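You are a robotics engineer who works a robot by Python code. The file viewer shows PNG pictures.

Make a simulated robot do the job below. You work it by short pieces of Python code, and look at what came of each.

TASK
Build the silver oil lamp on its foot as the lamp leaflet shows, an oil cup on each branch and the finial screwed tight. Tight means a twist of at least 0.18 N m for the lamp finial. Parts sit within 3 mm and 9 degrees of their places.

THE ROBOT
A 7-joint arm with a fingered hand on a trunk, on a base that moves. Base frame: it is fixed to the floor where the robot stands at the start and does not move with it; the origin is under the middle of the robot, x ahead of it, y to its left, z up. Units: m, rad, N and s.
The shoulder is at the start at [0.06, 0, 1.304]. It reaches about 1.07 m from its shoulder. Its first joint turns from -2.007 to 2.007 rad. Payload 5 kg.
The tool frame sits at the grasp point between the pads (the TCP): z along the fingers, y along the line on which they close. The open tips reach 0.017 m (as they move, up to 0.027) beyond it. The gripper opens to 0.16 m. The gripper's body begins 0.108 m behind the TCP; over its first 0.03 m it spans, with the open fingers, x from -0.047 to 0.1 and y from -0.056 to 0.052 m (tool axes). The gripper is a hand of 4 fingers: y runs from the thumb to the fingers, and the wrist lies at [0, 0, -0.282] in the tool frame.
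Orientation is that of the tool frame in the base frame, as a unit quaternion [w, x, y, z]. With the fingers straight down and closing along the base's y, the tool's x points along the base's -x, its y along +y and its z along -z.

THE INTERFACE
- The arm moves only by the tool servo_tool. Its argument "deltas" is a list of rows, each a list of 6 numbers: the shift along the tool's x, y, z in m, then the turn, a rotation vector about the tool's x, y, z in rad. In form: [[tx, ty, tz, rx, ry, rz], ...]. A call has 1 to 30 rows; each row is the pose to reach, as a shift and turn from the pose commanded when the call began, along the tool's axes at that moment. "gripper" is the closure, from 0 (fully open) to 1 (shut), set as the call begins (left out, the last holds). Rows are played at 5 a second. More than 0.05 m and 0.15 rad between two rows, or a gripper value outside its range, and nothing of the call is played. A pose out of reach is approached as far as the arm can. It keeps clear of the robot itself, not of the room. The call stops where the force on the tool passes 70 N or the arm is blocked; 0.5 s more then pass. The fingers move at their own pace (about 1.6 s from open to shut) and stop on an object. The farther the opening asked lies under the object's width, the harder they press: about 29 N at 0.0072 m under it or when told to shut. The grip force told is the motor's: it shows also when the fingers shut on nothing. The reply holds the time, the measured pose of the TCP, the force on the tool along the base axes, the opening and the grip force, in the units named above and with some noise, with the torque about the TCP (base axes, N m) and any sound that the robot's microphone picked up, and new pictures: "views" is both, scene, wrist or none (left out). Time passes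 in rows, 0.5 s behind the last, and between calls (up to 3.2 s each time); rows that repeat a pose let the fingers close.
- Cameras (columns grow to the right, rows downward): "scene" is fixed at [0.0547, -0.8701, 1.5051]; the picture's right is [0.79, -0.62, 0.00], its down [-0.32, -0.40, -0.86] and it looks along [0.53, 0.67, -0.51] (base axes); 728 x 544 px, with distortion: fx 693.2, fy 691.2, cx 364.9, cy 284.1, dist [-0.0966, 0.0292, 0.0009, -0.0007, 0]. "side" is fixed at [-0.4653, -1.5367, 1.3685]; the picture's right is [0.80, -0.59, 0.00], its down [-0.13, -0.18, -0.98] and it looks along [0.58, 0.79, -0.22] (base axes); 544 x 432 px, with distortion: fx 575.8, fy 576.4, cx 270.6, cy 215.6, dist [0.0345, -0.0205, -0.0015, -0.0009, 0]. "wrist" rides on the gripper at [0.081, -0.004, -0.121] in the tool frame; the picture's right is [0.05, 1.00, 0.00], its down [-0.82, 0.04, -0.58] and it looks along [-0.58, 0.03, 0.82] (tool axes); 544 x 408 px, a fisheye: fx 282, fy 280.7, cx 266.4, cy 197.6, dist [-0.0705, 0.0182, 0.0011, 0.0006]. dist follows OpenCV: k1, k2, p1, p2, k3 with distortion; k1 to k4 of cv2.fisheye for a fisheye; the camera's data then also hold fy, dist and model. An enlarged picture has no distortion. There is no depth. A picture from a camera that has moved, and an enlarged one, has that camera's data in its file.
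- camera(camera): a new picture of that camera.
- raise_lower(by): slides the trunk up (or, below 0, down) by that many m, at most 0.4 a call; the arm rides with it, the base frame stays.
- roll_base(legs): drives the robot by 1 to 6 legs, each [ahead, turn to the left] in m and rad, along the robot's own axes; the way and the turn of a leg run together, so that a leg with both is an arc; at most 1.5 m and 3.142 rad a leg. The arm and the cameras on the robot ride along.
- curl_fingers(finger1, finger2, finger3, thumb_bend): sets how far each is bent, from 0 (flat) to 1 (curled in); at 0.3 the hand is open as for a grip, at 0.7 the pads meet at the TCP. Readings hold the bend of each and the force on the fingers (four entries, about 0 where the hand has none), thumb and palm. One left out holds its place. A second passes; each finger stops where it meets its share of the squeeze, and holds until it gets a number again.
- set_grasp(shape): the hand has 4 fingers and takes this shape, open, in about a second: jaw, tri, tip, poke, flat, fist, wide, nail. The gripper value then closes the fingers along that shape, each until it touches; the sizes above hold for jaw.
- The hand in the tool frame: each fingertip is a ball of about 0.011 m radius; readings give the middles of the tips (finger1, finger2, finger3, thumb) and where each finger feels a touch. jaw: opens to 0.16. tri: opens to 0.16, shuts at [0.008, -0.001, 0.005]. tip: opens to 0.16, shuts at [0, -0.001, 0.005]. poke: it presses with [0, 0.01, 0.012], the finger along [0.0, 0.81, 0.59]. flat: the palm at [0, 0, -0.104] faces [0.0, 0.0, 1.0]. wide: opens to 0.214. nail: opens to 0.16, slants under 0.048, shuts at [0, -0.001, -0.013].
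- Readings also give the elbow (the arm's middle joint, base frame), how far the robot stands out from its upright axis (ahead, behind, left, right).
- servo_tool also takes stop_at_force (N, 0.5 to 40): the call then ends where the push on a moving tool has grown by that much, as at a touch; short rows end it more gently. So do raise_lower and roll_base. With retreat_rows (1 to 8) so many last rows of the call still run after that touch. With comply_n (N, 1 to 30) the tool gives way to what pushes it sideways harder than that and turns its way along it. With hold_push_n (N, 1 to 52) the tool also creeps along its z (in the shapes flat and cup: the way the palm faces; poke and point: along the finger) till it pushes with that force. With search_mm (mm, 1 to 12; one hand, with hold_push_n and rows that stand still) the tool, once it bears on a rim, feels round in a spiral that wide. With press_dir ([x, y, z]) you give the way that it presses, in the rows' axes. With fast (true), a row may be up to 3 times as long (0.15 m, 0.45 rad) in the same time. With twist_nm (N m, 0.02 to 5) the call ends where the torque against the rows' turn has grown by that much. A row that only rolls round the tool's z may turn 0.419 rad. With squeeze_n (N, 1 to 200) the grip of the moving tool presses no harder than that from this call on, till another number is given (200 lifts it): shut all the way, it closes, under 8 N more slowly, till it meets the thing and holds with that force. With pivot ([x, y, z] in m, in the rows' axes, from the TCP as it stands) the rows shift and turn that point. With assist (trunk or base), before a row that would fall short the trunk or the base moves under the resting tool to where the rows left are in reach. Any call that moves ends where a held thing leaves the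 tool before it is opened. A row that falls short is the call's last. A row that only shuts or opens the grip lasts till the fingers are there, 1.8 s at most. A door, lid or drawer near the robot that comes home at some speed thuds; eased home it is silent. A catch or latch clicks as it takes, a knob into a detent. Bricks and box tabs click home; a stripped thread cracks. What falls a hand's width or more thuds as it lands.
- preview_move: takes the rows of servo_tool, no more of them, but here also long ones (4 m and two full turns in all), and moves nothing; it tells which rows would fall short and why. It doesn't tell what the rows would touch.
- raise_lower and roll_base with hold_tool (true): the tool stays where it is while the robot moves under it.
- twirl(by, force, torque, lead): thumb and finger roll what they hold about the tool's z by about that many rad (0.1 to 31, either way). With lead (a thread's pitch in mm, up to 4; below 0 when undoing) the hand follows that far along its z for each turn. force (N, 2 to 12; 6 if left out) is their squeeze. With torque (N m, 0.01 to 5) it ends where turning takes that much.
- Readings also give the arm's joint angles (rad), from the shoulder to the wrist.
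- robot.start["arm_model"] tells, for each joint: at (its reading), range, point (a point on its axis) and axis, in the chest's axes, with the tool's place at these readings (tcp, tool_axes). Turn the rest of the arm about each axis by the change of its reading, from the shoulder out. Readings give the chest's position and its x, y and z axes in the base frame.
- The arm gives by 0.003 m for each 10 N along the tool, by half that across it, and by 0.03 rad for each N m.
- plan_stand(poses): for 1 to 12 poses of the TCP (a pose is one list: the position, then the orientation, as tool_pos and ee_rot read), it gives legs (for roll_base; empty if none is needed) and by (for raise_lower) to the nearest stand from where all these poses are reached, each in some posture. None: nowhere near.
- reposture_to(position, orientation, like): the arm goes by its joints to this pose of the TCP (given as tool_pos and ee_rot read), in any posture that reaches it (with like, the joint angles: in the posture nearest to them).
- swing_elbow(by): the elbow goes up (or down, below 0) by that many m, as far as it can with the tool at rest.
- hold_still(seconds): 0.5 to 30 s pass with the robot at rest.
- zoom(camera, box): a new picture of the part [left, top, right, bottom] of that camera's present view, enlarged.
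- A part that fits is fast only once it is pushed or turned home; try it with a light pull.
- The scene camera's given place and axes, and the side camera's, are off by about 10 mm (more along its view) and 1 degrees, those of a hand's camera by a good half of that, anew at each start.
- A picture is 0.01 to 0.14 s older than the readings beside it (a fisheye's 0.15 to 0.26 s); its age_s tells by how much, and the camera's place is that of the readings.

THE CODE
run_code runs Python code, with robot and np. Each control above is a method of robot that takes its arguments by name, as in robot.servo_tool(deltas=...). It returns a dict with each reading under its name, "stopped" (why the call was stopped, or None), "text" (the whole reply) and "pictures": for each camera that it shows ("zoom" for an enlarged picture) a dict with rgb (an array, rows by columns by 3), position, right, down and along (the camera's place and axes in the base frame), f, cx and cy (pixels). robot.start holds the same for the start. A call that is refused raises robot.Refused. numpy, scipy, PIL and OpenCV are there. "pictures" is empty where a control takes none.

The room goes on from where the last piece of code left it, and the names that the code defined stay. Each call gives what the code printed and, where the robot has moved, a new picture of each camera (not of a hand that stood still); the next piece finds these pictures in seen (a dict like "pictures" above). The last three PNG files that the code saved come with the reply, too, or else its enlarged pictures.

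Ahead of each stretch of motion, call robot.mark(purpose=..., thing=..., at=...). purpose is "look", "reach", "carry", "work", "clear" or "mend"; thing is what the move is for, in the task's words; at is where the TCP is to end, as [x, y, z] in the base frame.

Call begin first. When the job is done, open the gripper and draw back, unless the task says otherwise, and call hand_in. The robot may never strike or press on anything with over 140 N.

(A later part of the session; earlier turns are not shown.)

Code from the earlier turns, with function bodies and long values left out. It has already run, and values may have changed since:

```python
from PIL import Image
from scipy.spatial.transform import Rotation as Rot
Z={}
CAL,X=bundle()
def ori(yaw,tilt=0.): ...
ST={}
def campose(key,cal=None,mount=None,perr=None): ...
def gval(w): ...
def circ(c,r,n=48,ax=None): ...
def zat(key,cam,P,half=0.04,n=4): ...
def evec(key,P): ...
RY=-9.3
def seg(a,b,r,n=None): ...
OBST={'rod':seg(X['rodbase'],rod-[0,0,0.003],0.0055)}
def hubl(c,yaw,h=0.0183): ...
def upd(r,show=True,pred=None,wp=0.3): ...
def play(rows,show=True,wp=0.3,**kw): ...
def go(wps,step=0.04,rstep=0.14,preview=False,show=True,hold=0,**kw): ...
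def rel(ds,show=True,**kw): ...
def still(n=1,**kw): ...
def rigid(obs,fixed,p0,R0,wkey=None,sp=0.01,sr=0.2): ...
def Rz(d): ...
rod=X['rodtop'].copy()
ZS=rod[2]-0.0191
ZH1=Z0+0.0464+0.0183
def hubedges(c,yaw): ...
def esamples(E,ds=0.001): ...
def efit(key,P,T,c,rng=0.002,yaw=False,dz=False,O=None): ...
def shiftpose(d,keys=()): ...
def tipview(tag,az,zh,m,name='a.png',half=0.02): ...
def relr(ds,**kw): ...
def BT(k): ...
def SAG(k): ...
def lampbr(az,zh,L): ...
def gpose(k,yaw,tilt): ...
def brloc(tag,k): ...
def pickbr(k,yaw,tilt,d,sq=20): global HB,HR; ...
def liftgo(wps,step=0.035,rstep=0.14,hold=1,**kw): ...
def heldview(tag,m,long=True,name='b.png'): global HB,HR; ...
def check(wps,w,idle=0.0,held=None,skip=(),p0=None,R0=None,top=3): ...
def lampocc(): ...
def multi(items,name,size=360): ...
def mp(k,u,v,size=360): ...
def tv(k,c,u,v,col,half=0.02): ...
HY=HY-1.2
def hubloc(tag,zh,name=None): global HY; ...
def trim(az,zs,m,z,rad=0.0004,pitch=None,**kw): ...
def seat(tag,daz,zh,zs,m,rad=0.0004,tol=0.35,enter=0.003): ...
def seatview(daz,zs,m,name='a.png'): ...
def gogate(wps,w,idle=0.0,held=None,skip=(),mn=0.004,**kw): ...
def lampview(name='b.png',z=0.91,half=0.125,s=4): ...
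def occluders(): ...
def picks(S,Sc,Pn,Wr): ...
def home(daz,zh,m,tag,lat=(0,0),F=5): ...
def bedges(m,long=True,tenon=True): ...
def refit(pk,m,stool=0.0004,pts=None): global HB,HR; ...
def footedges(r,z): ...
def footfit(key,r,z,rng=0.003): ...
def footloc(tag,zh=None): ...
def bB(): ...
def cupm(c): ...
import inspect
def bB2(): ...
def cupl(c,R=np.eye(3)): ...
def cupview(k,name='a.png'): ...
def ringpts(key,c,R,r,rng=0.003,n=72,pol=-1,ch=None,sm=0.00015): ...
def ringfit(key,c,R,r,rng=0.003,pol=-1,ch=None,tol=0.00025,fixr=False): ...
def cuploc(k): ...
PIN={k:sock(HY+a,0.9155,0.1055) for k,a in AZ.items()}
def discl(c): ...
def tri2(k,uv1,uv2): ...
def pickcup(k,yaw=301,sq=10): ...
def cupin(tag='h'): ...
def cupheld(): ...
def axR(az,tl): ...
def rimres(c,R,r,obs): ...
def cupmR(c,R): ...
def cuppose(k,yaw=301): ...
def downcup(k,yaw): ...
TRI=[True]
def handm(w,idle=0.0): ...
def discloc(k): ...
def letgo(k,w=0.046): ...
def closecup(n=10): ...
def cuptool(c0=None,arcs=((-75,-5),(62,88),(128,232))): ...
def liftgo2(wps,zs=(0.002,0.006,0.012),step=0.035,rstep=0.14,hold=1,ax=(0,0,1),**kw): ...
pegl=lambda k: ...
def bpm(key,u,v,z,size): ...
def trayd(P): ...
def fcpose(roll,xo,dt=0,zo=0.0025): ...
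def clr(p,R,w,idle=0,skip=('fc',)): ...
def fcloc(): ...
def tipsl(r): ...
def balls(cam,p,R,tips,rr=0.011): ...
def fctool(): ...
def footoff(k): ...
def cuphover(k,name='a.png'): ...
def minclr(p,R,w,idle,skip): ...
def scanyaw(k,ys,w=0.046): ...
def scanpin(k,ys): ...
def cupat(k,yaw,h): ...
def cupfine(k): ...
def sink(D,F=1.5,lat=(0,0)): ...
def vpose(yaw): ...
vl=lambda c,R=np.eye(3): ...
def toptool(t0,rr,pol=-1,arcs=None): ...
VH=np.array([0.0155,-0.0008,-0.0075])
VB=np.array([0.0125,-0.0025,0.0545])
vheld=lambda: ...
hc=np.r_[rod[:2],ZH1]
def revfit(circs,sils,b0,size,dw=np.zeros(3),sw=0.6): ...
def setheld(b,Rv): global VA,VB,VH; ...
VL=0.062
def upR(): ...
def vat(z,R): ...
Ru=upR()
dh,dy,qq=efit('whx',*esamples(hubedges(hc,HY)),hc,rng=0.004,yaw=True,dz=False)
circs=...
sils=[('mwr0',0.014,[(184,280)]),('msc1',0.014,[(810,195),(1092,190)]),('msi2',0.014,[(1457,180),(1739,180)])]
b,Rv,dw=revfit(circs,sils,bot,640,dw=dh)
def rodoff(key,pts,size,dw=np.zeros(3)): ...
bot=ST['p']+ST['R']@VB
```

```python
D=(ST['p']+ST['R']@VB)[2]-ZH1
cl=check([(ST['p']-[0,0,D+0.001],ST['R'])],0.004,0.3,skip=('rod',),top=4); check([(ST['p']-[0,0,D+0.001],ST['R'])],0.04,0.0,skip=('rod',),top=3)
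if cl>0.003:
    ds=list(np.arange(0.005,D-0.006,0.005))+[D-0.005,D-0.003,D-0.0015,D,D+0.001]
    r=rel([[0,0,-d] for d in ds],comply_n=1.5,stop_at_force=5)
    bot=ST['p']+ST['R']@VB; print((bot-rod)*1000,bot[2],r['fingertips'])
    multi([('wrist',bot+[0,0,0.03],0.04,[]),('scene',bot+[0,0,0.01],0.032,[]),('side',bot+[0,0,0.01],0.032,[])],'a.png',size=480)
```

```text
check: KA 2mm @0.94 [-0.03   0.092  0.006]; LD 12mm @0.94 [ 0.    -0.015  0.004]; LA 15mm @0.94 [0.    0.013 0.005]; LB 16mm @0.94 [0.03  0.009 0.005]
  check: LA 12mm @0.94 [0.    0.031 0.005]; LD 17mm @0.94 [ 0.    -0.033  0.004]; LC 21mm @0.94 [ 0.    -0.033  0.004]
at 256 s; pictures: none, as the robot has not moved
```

```python
def about(p,R,c,deg): Q=Rz(deg); return c+Q@(p-c),Q@R
bot=ST['p']+ST['R']@VB
res={}
for a in (6,10,14,18,22):
    p,R=about(ST['p'],ST['R'],bot,a); res[a]=min(minclr(p-[0,0,D+0.001],R,0.004,0.3,('rod',)),minclr(p-[0,0,D+0.001],R,0.04,0.0,('rod',)),minclr(p-[0,0,D+0.001],R,0.03,0.15,('rod',)))
print(res)
A_=12
ds=list(np.arange(0.005,D-0.006,0.005))+[D-0.005,D-0.003,D-0.0015,D,D+0.001]
rows=[]
for d in ds:
    p,R=about(ST['p'],ST['R'],bot,A_*min(1,d/0.05)); rows.append([float(a) for a in np.r_[ST['R'].T@(p-[0,0,d]-ST['p']),Rot.from_matrix(ST['R'].T@R).as_rotvec()]])
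if min(res[10][0],res[14][0])>0.008:
    r=play(rows,comply_n=1.5,stop_at_force=5)
    bot=ST['p']+ST['R']@VB; print((bot-rod)*1000,bot[2],r['fingertips'])
    multi([('wrist',bot+[0,0,0.03],0.04,[]),('scene',bot+[0,0,0.01],0.032,[]),('side',bot+[0,0,0.01],0.032,[])],'a.png',size=480)
```

```text
{6: (np.float64(0.003537223548182836), 'KA'), 10: (np.float64(0.0010399719780120548), 'KA'), 14: (np.float64(0.0012553815136591888), 'KA'), 18: (np.float64(0.004319189573429611), 'KA'), 22: (np.float64(0.009022861438579409), 'KA')}
at 256 s; pictures: none, as the robot has not moved
```

```python
res={}
for a in (-30,-24,-18,-12,-6,0,26,32):
    p,R=about(ST['p'],ST['R'],bot,a); m=min(minclr(p-[0,0,D+0.001],R,0.004,0.3,('rod',)),minclr(p-[0,0,D+0.001],R,0.04,0.0,('rod',)),minclr(p-[0,0,D+0.001],R,0.03,0.15,('rod',))); print(a,'%.1f %s'%(m[0]*1000,m[1]))
print(ST['R'][:,1],np.degrees(np.arctan2(ST['R'][1,1],ST['R'][0,1])), (ST['p']+ST['R']@np.array([-0.03,0.096,0.0056])-bot), PIN['A']-bot)
```

```text
-30 9.5 LC
-24 11.5 LC
-18 13.6 LC
-12 6.8 KA
-6 1.2 KA
0 1.7 KA
26 8.3 LD
32 7.1 LD
[0.9751 0.2069 0.0804] 11.979934285215593 [ 0.1046 -0.0245  0.0526] [ 0.1036 -0.018  -0.0848]
at 256 s; pictures: none, as the robot has not moved
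```

```python
A_=-20; rows=[]
for d in ds:
    p,R=about(ST['p'],ST['R'],bot,A_*min(1,d/0.06)); rows.append([float(a) for a in np.r_[ST['R'].T@(p-[0,0,d]-ST['p']),Rot.from_matrix(ST['R'].T@R).as_rotvec()]])
r=play(rows,comply_n=1.5,stop_at_force=5)
bot=ST['p']+ST['R']@VB; print((bot-rod)*1000,bot[2],r['fingertips'],r['text'][:300])
multi([('wrist',bot+[0,0,0.03],0.04,[]),('scene',bot+[0,0,0.01],0.032,[]),('side',bot+[0,0,0.01],0.032,[])],'a.png',size=480)
```

```text
t 260.9 p [0.6981, -0.0169, 0.9506] F [-0.4, 0.2, -0.2] M [-0.03, -0.02, 0.01] w 0.0001 gf 9.8 stop None 
   vs commanded [0.0223 0.3491 0.6339] [-0.0023  0.0014  0.0024]
[   0.4729   -0.2843 -126.6024] 0.8992497531679141 [[0.0297, 0.0067, 0.0052], [0.0005, 0.008, 0.0054], [-0.0294, 0.0962, 0.0056], [-0.0007, -0.011, 0.0037]] time: 260.9
tool_pos: [0.6981, -0.0169, 0.9506]
ee_rot: [0.015, 0.753, 0.657, 0.043]
contact_force: [-0.4, 0.2, -0.2]
moment: [-0.03, -0.02, 0.01]
grip_width: 0.0001
gripper_force: 9.8
shape: tri
bend: [0.71, 0.71, 0.27, 0.71]
finger forces: [8.4, 0.0, 0.0, 0.1, 10.8, 0.0]
fingertips: [[0.0297, 0.00
at 261 s; pictures: scene, wrist, side, a.png
```

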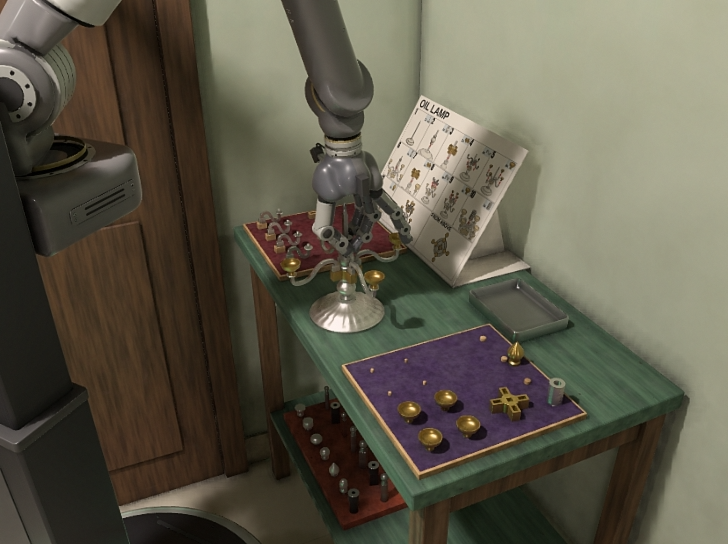

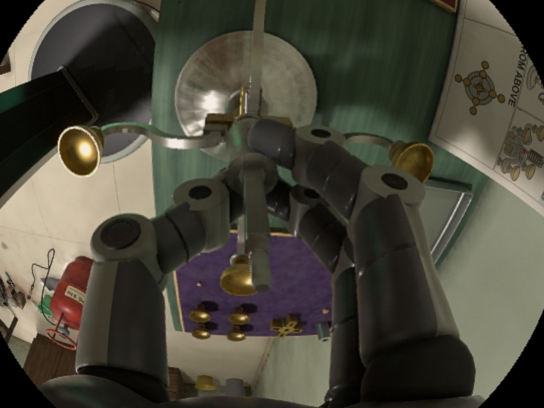

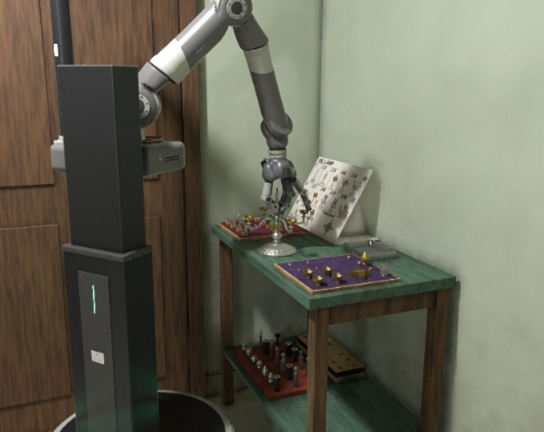

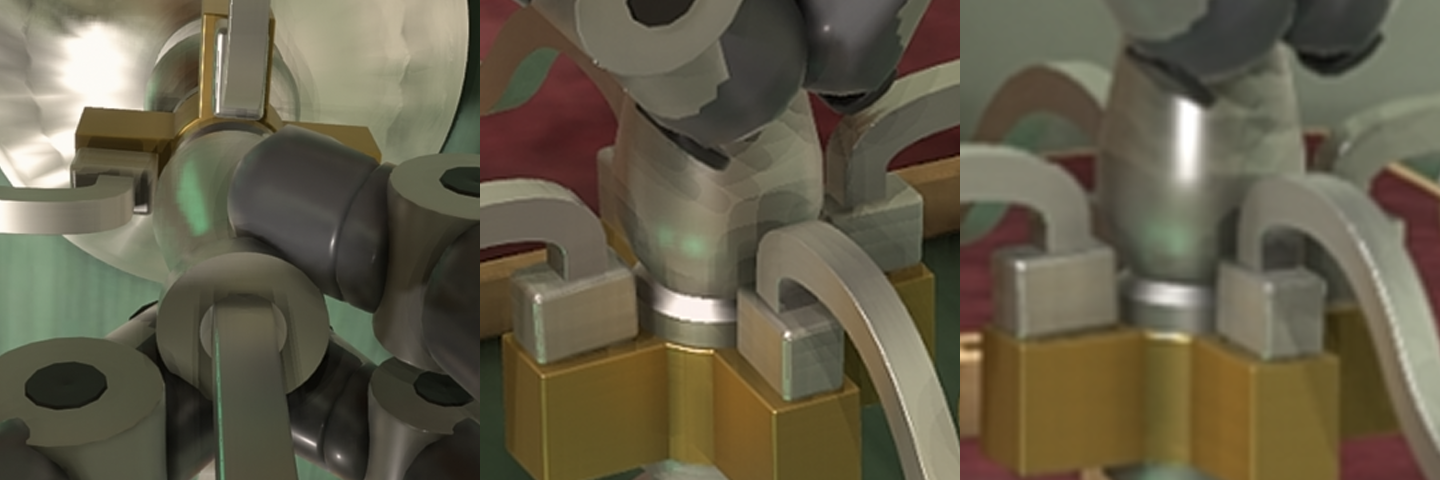

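```python
robot.mark(purpose='clear',thing='vase sleeve',at=[float(a) for a in ST['p']+[0,0,0.11]])
r=still(1,gripper=gval(0.044)); print(r['fingertips'])
OBST['Vase']=np.vstack([seg(np.r_[rod[:2],0.914],np.r_[rod[:2],0.925],0.014),seg(np.r_[rod[:2],0.93],np.r_[rod[:2],0.951],0.0115)])
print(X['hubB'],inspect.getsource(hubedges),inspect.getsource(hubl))
HBY=63.2
HT=np.array([0,-0.001,0.0005])    # hub top centre in the tool
def hpose(yaw): R=ori(yaw); return X['hubB']-R@HT,R
G,Rg=hpose(HBY+135); p0=ST['p'].copy(); R0=ST['R'].copy()
wps=[(p0+[0,0,0.04],R0),(p0+[0,-0.012,0.085],ori(260,2)),(p0+[0.004,-0.06,0.105],ori(250)),(np.array([0.712,-0.2,1.01]),ori(225)),(G+[-0.002,0.025,0.095],ori(202)),(G+[0,0,0.06],Rg)]
check(wps,0.044,0,top=4)
TRI[0]=False
print(minclr(G+[0,0,0.06],Rg,0.16,0.0,()),minclr(G,Rg,0.044,0.0,('hubB',)),minclr(G,Rg,0.025,0.3,('hubB',)))
TRI[0]=True
multi([(cam,np.r_[rod[:2],0.935],0.045,[]) for cam in ('scene','side')],'a.png',size=400)
```

```text
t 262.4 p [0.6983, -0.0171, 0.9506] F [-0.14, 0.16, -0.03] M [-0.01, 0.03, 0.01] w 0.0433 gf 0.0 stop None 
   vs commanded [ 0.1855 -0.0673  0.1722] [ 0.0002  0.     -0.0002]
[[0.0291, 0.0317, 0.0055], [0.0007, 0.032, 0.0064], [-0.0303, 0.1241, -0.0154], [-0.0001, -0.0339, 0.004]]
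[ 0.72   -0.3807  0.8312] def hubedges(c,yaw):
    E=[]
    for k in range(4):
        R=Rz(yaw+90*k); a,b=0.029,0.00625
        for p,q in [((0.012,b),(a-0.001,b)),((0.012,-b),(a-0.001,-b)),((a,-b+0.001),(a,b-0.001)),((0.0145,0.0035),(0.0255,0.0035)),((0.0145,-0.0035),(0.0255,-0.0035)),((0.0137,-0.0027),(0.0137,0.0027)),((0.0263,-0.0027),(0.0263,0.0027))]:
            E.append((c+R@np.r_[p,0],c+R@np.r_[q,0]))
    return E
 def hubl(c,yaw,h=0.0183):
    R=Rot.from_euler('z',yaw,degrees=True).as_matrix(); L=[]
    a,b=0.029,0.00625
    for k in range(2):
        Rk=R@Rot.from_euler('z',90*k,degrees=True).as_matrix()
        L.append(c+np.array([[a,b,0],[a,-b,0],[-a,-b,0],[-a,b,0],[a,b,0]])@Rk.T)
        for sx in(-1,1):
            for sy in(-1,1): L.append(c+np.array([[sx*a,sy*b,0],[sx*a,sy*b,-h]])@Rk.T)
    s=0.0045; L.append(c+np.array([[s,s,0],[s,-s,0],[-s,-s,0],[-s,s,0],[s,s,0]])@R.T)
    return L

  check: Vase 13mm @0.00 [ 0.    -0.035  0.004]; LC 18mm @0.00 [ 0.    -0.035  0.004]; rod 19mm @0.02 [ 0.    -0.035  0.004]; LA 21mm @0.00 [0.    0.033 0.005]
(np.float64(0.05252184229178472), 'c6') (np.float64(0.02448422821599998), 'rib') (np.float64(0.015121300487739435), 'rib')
at 262 s; pictures: scene, wrist, side, a.png
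```

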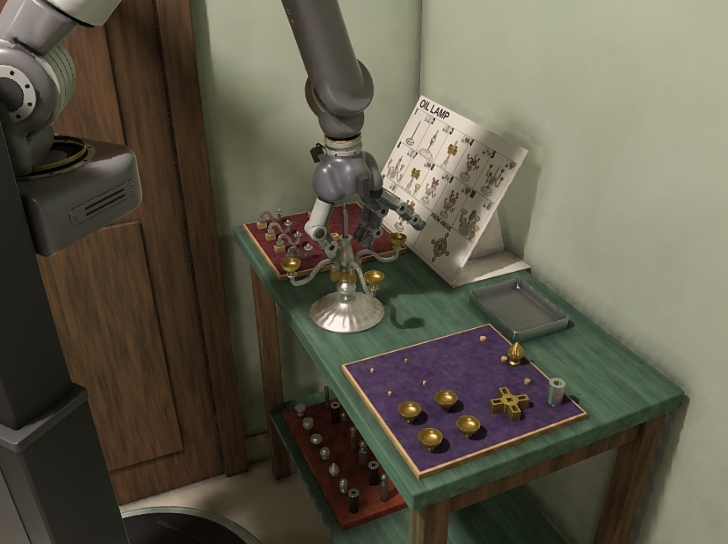

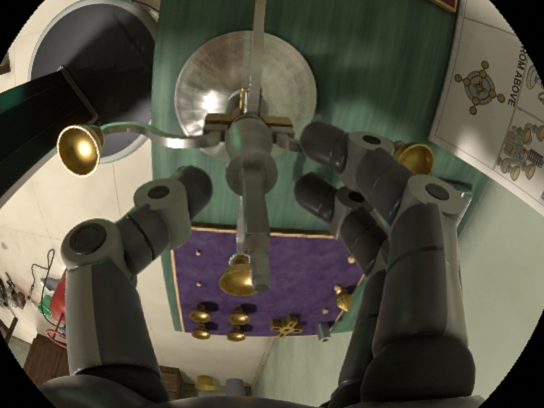

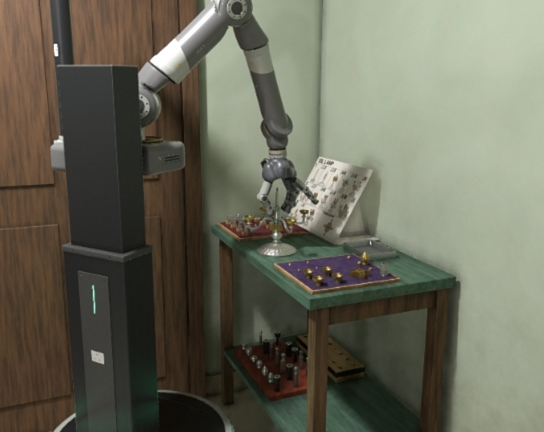

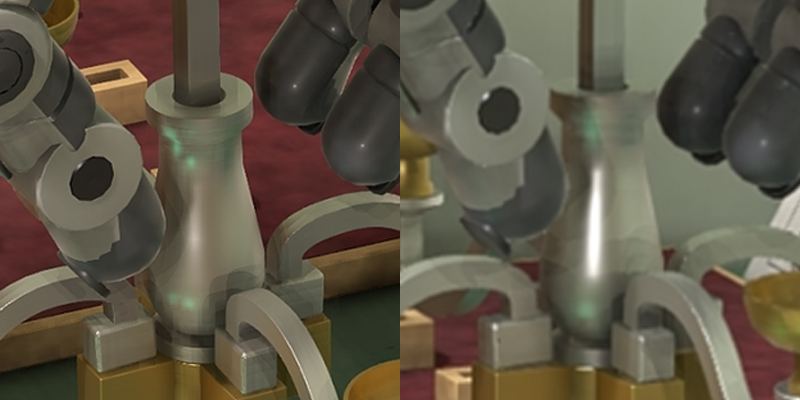

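```python
robot.mark(purpose='reach',thing='hub',at=[float(a) for a in G])
r=gogate(wps,0.044,0.0)
r=upd(robot.set_grasp(shape='tip')); TRI[0]=False
r=go([(G+[0,0,0.028],Rg)],step=0.007,hold=1,gripper=gval(0.044),squeeze_n=16); print(r['fingertips'])
zat('whb','wrist',X['hubB'],0.04,n=3); d,dy,qq=efit('whb',*esamples(hubedges(X['hubB'],HBY)),X['hubB'],rng=0.003,yaw=True,dz=True); print(d*1000,dy,qq)
multi([(cam,X['hubB']-[0,0,0.005],0.04,hubl(X['hubB']+(d if cam=='wrist' else 0),HBY+dy)) for cam in ('wrist','scene','side')],'a.png',size=480)
```

```text
check: Vase 13mm @0.00 [ 0.    -0.035  0.004]; LC 18mm @0.00 [ 0.    -0.035  0.004]; rod 19mm @0.02 [ 0.    -0.035  0.004]
t 266.0 p [0.7162, -0.3811, 0.8885] F [-0.6, -0.6, -0.2] M [0.05, -0.02, 0.02] w 0.0441 gf 0.1 stop None 
   q [1.269, 1.11, 0.105, 1.311, -0.365, 0.855, 0.353]
t 266.9 p [0.7164, -0.3809, 0.8886] F [0.2, 0.3, -0.1] M [-0.01, -0.01, -0.02] w 0.1595 gf 0.0 stop None 
t 269.0 p [0.7231, -0.3796, 0.8611] F [-0.6, -0.1, 0.3] M [0.0, 0.0, 0.02] w 0.0485 gf 7.4 stop None 
   q [1.258, 1.166, 0.099, 1.279, -0.354, 0.815, 0.37]
[[0.0297, 0.125, -0.015], [-0.0004, 0.0321, 0.0057], [-0.0302, 0.1256, -0.0148], [-0.0002, -0.0403, 0.0045]]
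[-1.2793  0.1853  0.6229] -0.035467892185746995 (np.float64(3.0534247504668057), np.int64(289))
at 269 s; pictures: scene, wrist, side, a.png
```

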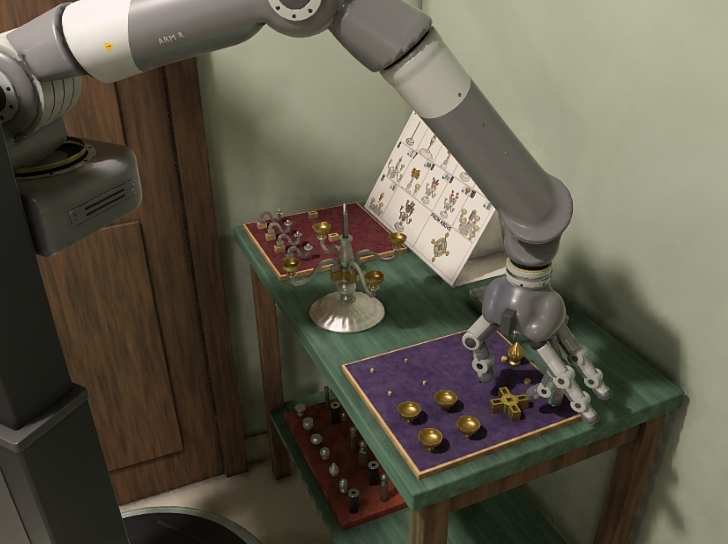

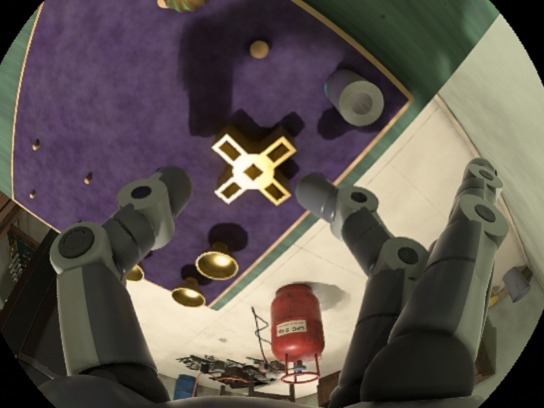

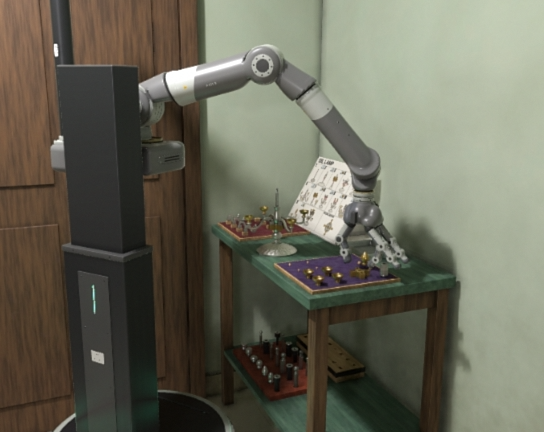

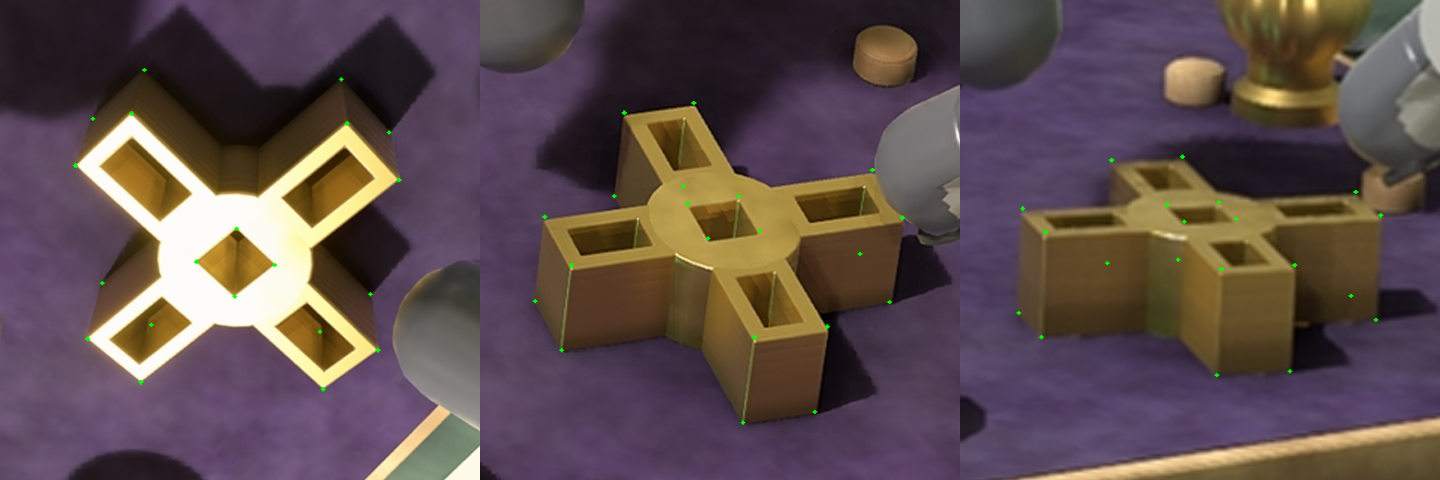

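```python
shiftpose(d*[1,1,0.5]); G,Rg=hpose(HBY+135)
r=go([(G+[0,0,0.012],Rg),(G+[0,0,0.0005],Rg)],step=0.008,stop_at_force=4)
def hubtool(c0=None,R0=None):
    c0=ST['p']+ST['R']@HT if c0 is None else c0
    zat('whb','wrist',c0,0.04,n=3); yw=np.degrees(np.arctan2(ST['R'][1,1],ST['R'][0,1]))-45
    d,dy,qq=efit('whb',*esamples(hubedges(c0,yw)),c0,rng=0.004,yaw=True,dz=True,O=np.zeros((1,4))); t=(c0+d-ST['p'])@ST['R']; print('  hub in tool',(t*1000).round(2),'dyaw %.1f'%dy,qq); return t,dy
t,dy=hubtool()
if np.abs(t[:2]-HT[:2]).max()<0.003:
    r=still(1,gripper=gval(0.012),squeeze_n=16); print(r['fingertips'],r['finger forces'],r.get('touch'))
    t,dy=hubtool()
multi([(cam,X['hubB']-[0,0,0.005],0.04,hubl(X['hubB'],HBY)) for cam in ('wrist','scene','side')],'a.png',size=480)
```

```text
t 270.7 p [0.7203, -0.3806, 0.8318] F [0.6, 0.1, 0.9] M [-0.01, 0.01, -0.01] w 0.0439 gf 0.1 stop None 
   vs commanded [ 0.1637  0.9263 -0.6418] [ 0.0011 -0.0009 -0.0079]
   q [1.257, 1.225, 0.093, 1.248, -0.342, 0.785, 0.382]
  hub in tool [-1.61 -0.75  0.95] dyaw 0.4 (np.float64(3.1438490648786805), np.int64(290))
t 271.8 p [0.7204, -0.3808, 0.8314] F [-0.08, -0.08, -0.03] M [0.01, -0.02, -0.03] w 0.0262 gf 7.8 stop None 
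   vs commanded [ 0.1121  0.058  -0.5959] [-0.0001 -0.0001  0.0001]
[[0.0301, 0.1142, -0.006], [0.0, 0.0207, 0.0057], [-0.0303, 0.1137, -0.0061], [0.0, -0.0255, 0.004]] [0.0, 5.8, 0.0, 0.1, 5.6, 0.1] [None, [-0.0008, 0.0152, 0.0056], None, [0.0, -0.017, 0.0036]]
  hub in tool [-0.83 -1.05 -0.39] dyaw 0.0 (np.float64(2.8440935778908254), np.int64(288))
at 272 s; pictures: scene, wrist, side, a.png
```

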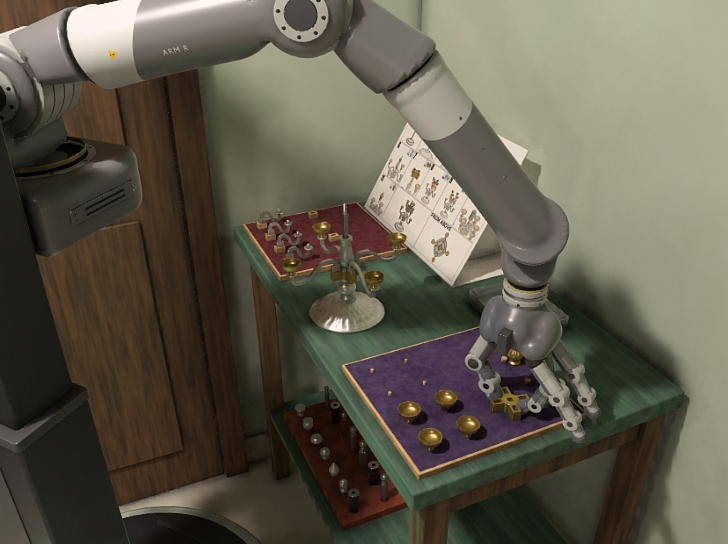

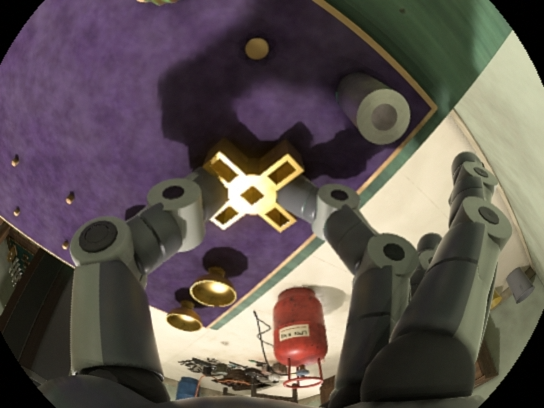

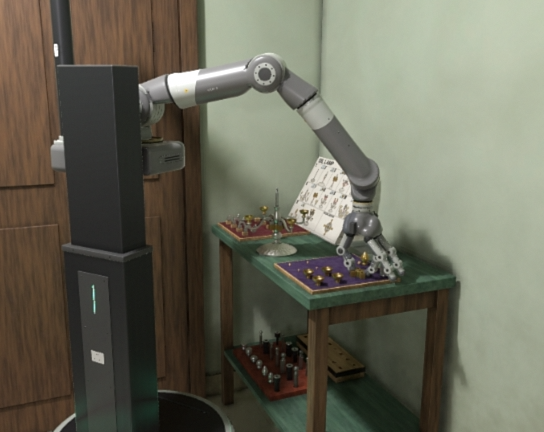

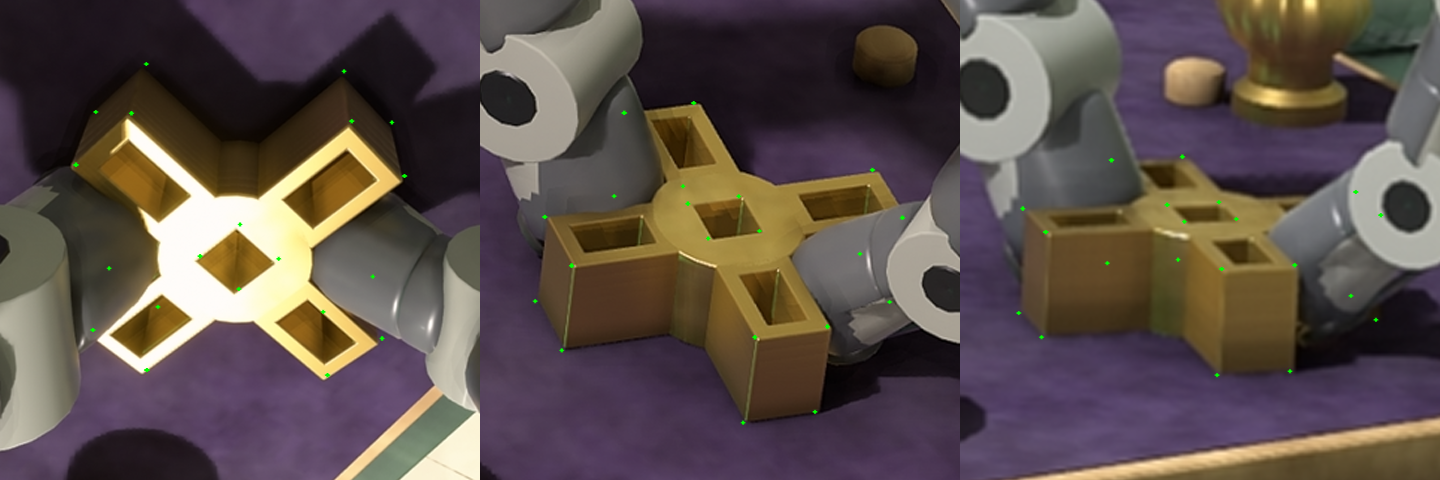

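```python
OBST.pop('hubB',None); HT=np.array([-0.0008,-0.0011,-0.0002])
hheld=np.vstack([seg(HT+[0.016*sx,0.016*sy,0.009],HT+[-0.016*sx,-0.016*sy,0.009],0.0105) for sx,sy in ((1,1),(1,-1))])
Rh=ori(RY+225); H=rod+[0,0,0.0183+0.008]-Rh@HT; p0=ST['p'].copy(); R0=ST['R'].copy()
wps=[(p0+[0,0.003,0.055],R0),(np.array([0.716,-0.29,0.98]),ori(203)),(np.array([0.706,-0.12,1.07]),ori(211)),(H+[0.001,-0.02,0.018],Rh),(H+[0,0,0.008],Rh),(H,Rh)]
cl=check(wps,0.026,0.3,hheld,skip=('top',),top=4)
if cl>0.003:
    robot.mark(purpose='carry',thing='hub',at=[float(a) for a in np.r_[rod[:2],0.980]-Rh@HT])
    r=liftgo2(wps,zs=(0.002,0.006,0.012)); print(r['fingertips'],r['finger forces'],r.get('touch'))
    t,dy=hubtool()
    c=ST['p']+ST['R']@t; yw=np.degrees(np.arctan2(ST['R'][1,1],ST['R'][0,1]))-45+dy; print(yw,(c-rod)*1000)
    multi([(cam,c-[0,0,0.018],0.04,hubl(c,yw)+[circ(rod,0.0015)]) for cam in ('wrist','scene','side')],'a.png',size=640)
```

```text
check: rod 5mm @0.99 [-0.001 -0.001  0.009]; rib 16mm @0.00 [ 0.03   0.086 -0.013]; c6 34mm @0.00 [ 0.    -0.044 -0.014]; c8 44mm @0.00 [-0.017 -0.017  0.009]
t 276.2 p [0.6997, -0.0008, 1.0495] F [0.8, 0.1, -1.5] M [0.01, 0.0, 0.0] w 0.0231 gf 15.6 stop None 
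   vs commanded [-1.3477  0.1682 -1.9149] [-0.      0.0045  0.0045]
   q [0.813, 0.461, 0.255, 2.089, -0.382, 0.717, 0.775]
[[0.03, 0.0944, 0.0034], [0.0, 0.0207, 0.0057], [-0.0301, 0.095, 0.0045], [0.0003, -0.0241, 0.003]] [0.0, 12.7, 0.1, 0.0, 13.3, 0.0] [None, [-0.0006, 0.0136, 0.0059], None, [-0.0004, -0.0157, 0.0041]]
  hub in tool [-0.63 -0.59 -0.29] dyaw 0.4 (np.float64(2.49179656427355), np.int64(292))
-98.65470537793321 [-0.508  -0.2018 25.0524]
at 276 s; pictures: scene, wrist, side, a.png
```

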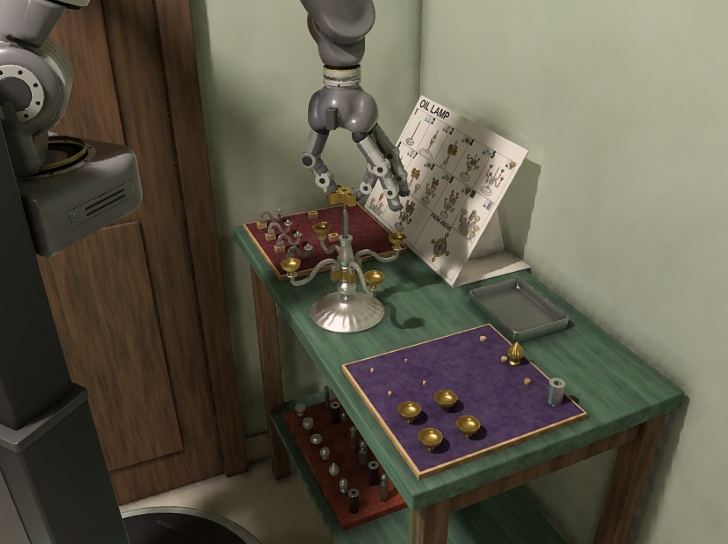

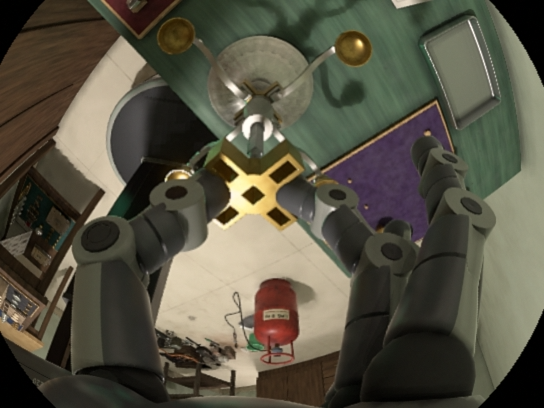

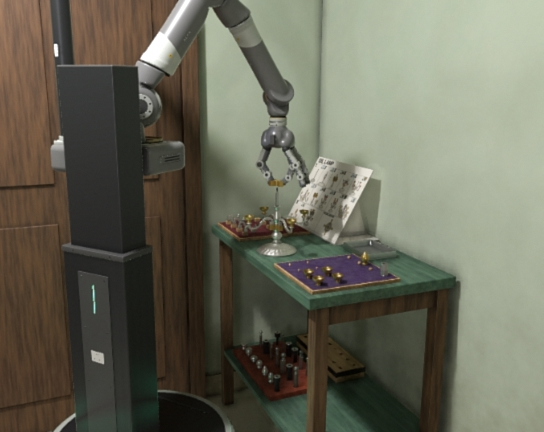

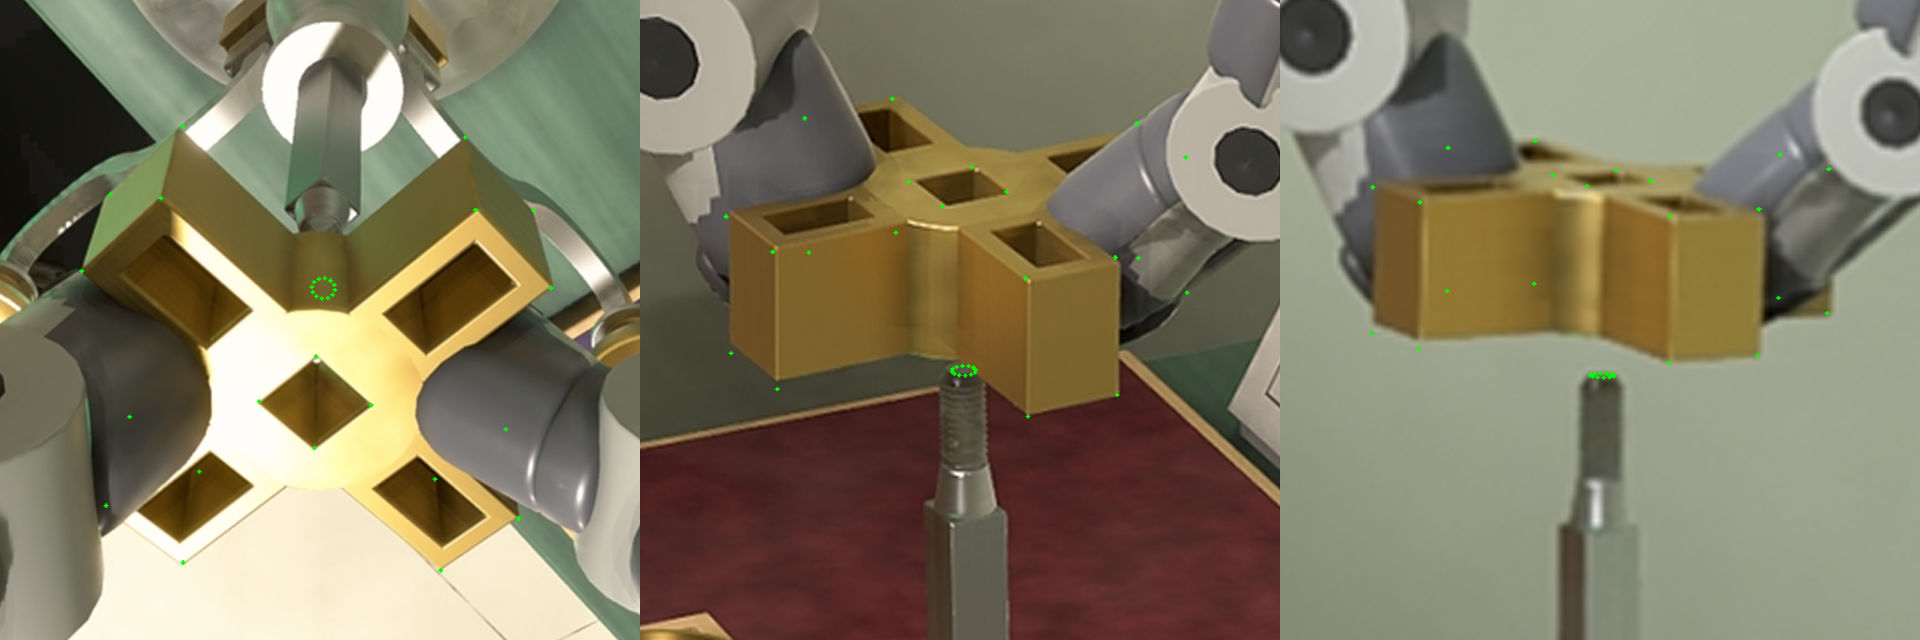

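```python
sh=[np.r_[rod[:2],ZS]+Rz(RY+45+90*k)@np.array([0.0054,0,0]) for k in range(4)]
for q in [(285,208),(361,213),(325,178)]:
    P=bpm('mwr0',*q,ZS,640); j=np.argmin([np.linalg.norm(P-s_) for s_ in sh]); print(j,((P-sh[j])*1000).round(2))
ZV=ZH1+0.062
zat('wc','wrist',np.r_[rod[:2],ZV],0.025,n=3); cv_,rad,n,P=ringfit('wc',np.r_[rod[:2],ZV],np.eye(3),0.012,rng=0.003); print('vase top',(cv_-np.r_[rod[:2],ZV])*1000,rad,n)
def hubpts():
    D={}
    for k in range(4):
        R=Rz(90*k)
        for nm,p in (('l',(0.029,0.00625)),('r',(0.029,-0.00625))):
            D['%d%st'%(k,nm)]=R@np.r_[p,0]; D['%d%sb'%(k,nm)]=R@np.r_[p,-0.0183]
    return D
def hubfit(clicks,c,yw,size,fixed=()):
    D=hubpts(); R0=Rz(yw); obs=[]
    for key,pts in clicks.items():
        for q,tb in pts:
            n=mp(key,*q,size); C,Rc=campose(key); best=None
            for nm,p in D.items():
                if nm[-1]!=tb: continue
                x=(c+R0@p-C)@Rc; e=np.linalg.norm(x[:2]/x[2]-n)
                if best is None or e<best[0]: best=(e,p)
            obs.append((best[1],key,n,{'mwr0':0.00015,'msc1':0.0002,'msi2':0.0003}[key]))
    return rigid(obs,fixed,c,R0)
clicks={'mwr0':[((82,272),'t'),((161,199),'t'),((477,210),'t'),((551,287),'t'),((518,517),'t'),((442,569),'t'),((183,563),'t'),((181,129),'b'),((466,138),'b')],
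'msc1':[((728,211),'t'),((776,247),'t'),((1028,280),'t'),((1118,259),'t'),((896,98),'t'),((731,342),'b'),((778,380),'b'),((1029,414),'b'),((1118,395),'b')],
'msi2':[((1374,183),'t'),((1422,197),'t'),((1672,217),'t'),((1762,212),'t'),((1374,323),'b'),((1421,338),'b'),((1671,361),'b'),((1760,355),'b')]}
fx=[(sh[np.argmin([np.linalg.norm(bpm('mwr0',*q,ZS,640)-s_) for s_ in sh])],'mwr0',mp('mwr0',*q,640),0.0003) for q in [(285,208),(361,213),(325,178)]]
hc2,hR2,pt,Rt=hubfit(clicks,c,yw,640,fx)
print('bottom-rod',(hc2-hR2[:,2]*0.0183-rod)*1000,'euler',Rot.from_matrix(hR2).as_euler('zxy',degrees=True))
Image.fromarray(Z['wc']['rgb']).resize((200,200)).save('a.png')
```

```text
1 [0.94 1.4  0.  ]
3 [0.71 1.35 0.  ]
0 [0.56 1.03 0.  ]
vase top [0.7906 1.0675 0.    ] 0.011901682266670117 52
fit cost 17.9 dp [-0.2596 -1.1379  0.6825] rot deg [ 0.7173  0.5788 -0.1526] tool corr [-0.2579 -0.965   0.7106] [0.0001 0.001  0.0001]
  res [0.6 0.9 0.3 0.4 0.4 1.1 0.5 1.3 1.8 0.6 0.3 1.1 0.4 2.1 3.5 2.8 1.3 0.6 1.7 0.7 1.3 1.7 0.9 1.6 0.7 0.9 1.3 0.6 0.4]
bottom-rod [-0.9522 -1.1103  7.4372] euler [-98.8036   0.7181   0.5778]
at 276 s; pictures: a.png
```

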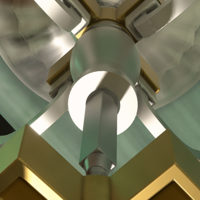

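```python
ST['p'],ST['R']=pt,Rt
HTp=(hc2-pt)@Rt; HTR=Rt.T@hR2
def hubat(z):
    R=Rz(RY-90)@HTR.T; return np.r_[rod[:2],z+0.0183]-R@HTp,R
r=go([hubat(1.029),hubat(1.0105)],step=0.005,rstep=0.03,stop_at_force=3)
def hview():
    global c,yw
    c=ST['p']+ST['R']@HTp; Rh_=ST['R']@HTR; yw=Rot.from_matrix(Rh_).as_euler('zxy',degrees=True)[0]; print(yw,(c-Rh_[:,2]*0.0183-rod)*1000,c[2]-0.0183)
    multi([(cam,c-[0,0,0.018],0.04,hubl(c,yw)+[circ(rod,0.0015)]) for cam in ('wrist','scene','side')],'a.png',size=640)
    zat('wc','wrist',np.r_[rod[:2],ZV],0.025,n=3); cv_,rad,n,P=ringfit('wc',np.r_[rod[:2],ZV],np.eye(3),0.012,rng=0.003); print('vase top',(cv_-np.r_[rod[:2],ZV])*1000,rad,n)
hview()
```

```text
t 278.1 p [0.6992, 0.0014, 1.0283] F [0.2, -0.4, -2.1] M [-0.01, 0.01, 0.02] w 0.0231 gf 16.4 stop None 
   vs commanded [-1.3188  1.3399  0.3621] [ 0.003  -0.0051  0.001 ]
   q [0.782, 0.497, 0.227, 2.103, -0.387, 0.639, 0.836]
-99.2420466882282 [ -0.8309   0.991  -15.1029] 1.0107488782410292
vase top [-0.2328  0.4373  0.    ] 0.01195642569010828 52
at 278 s; pictures: scene, wrist, side, a.png
```

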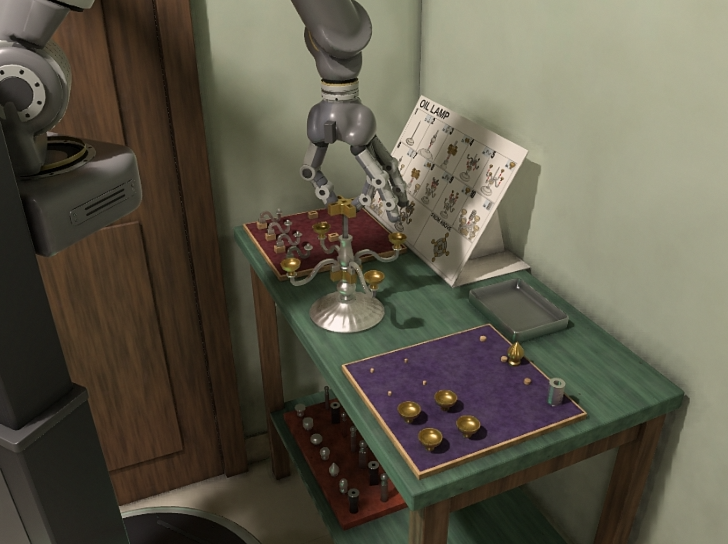

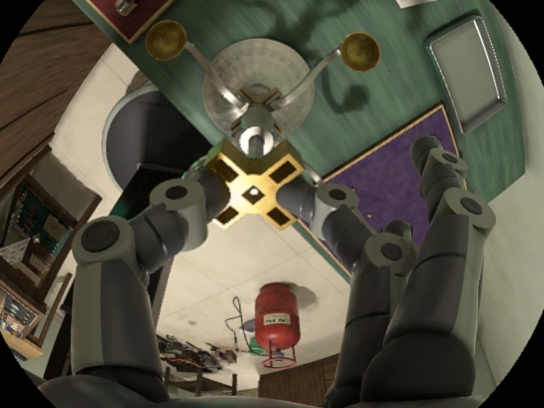

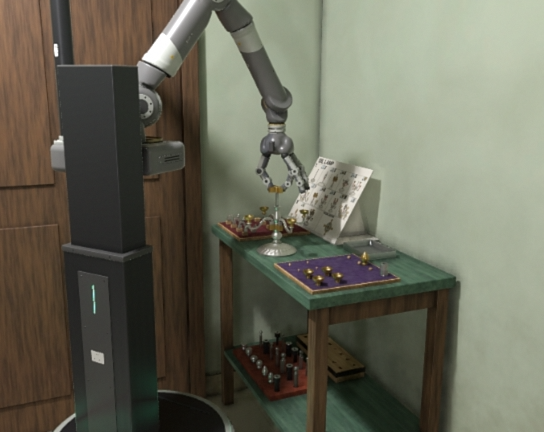

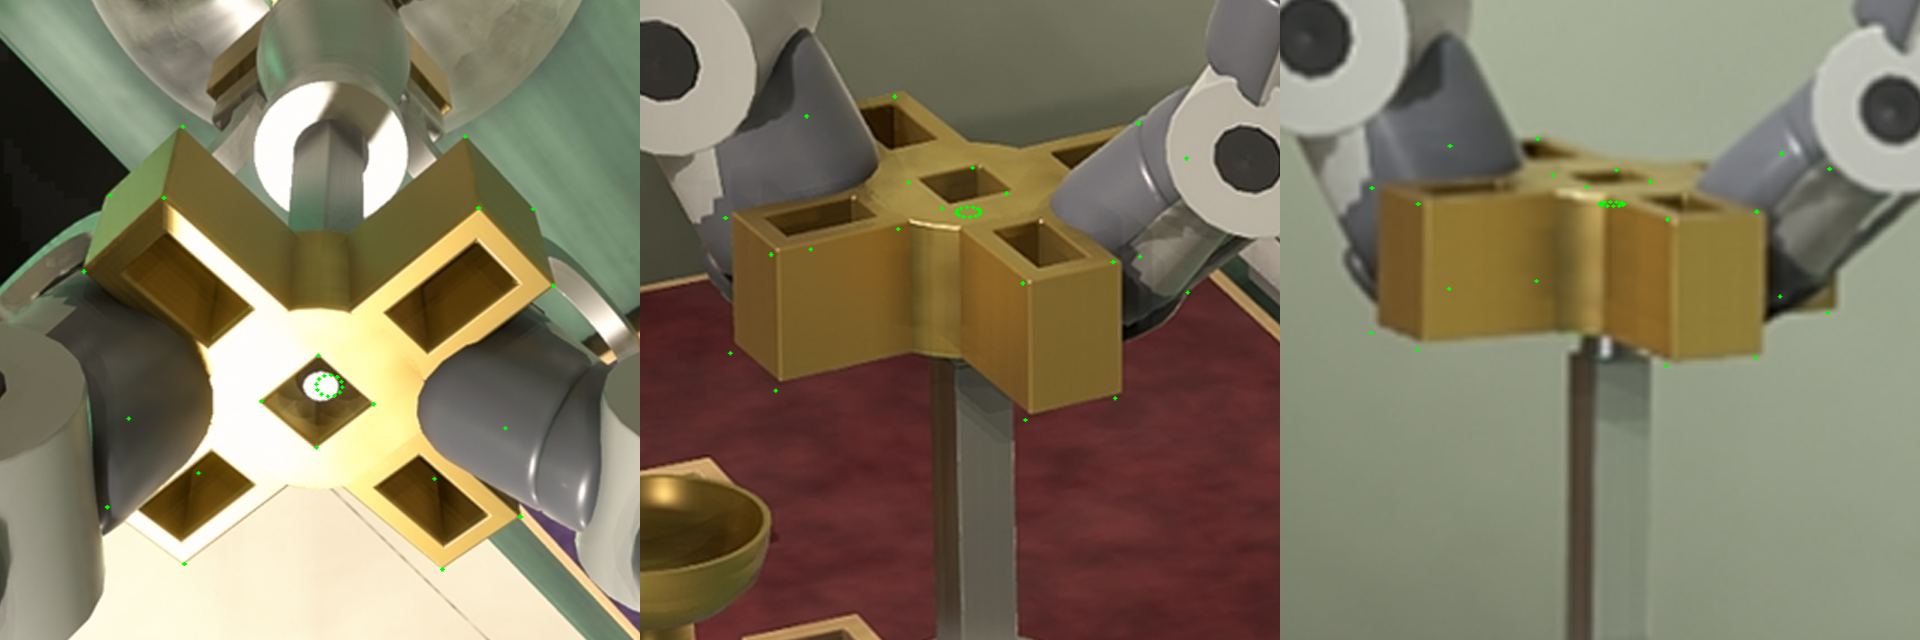

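```python
cc=np.array([0.0003,-0.00035,0])
r=rel([cc+[0,0,-0.0012*(i+1)] for i in range(9)],stop_at_force=3)
hview()
```

```text
t 280.2 p [0.6991, 0.0001, 1.0176] F [0.1, 0.1, -2.1] M [-0.01, 0.0, 0.01] w 0.0233 gf 15.8 stop None 
   vs commanded [-0.4298  0.6671 -0.406 ] [ 0.0003 -0.     -0.001 ]
-99.29910058230485 [ -0.7454   0.9802 -26.106 ] 0.9997458341986414
vase top [2.1759 2.6028 0.    ] 0.01140716125638712 27
at 280 s; pictures: scene, wrist, side, a.png
```

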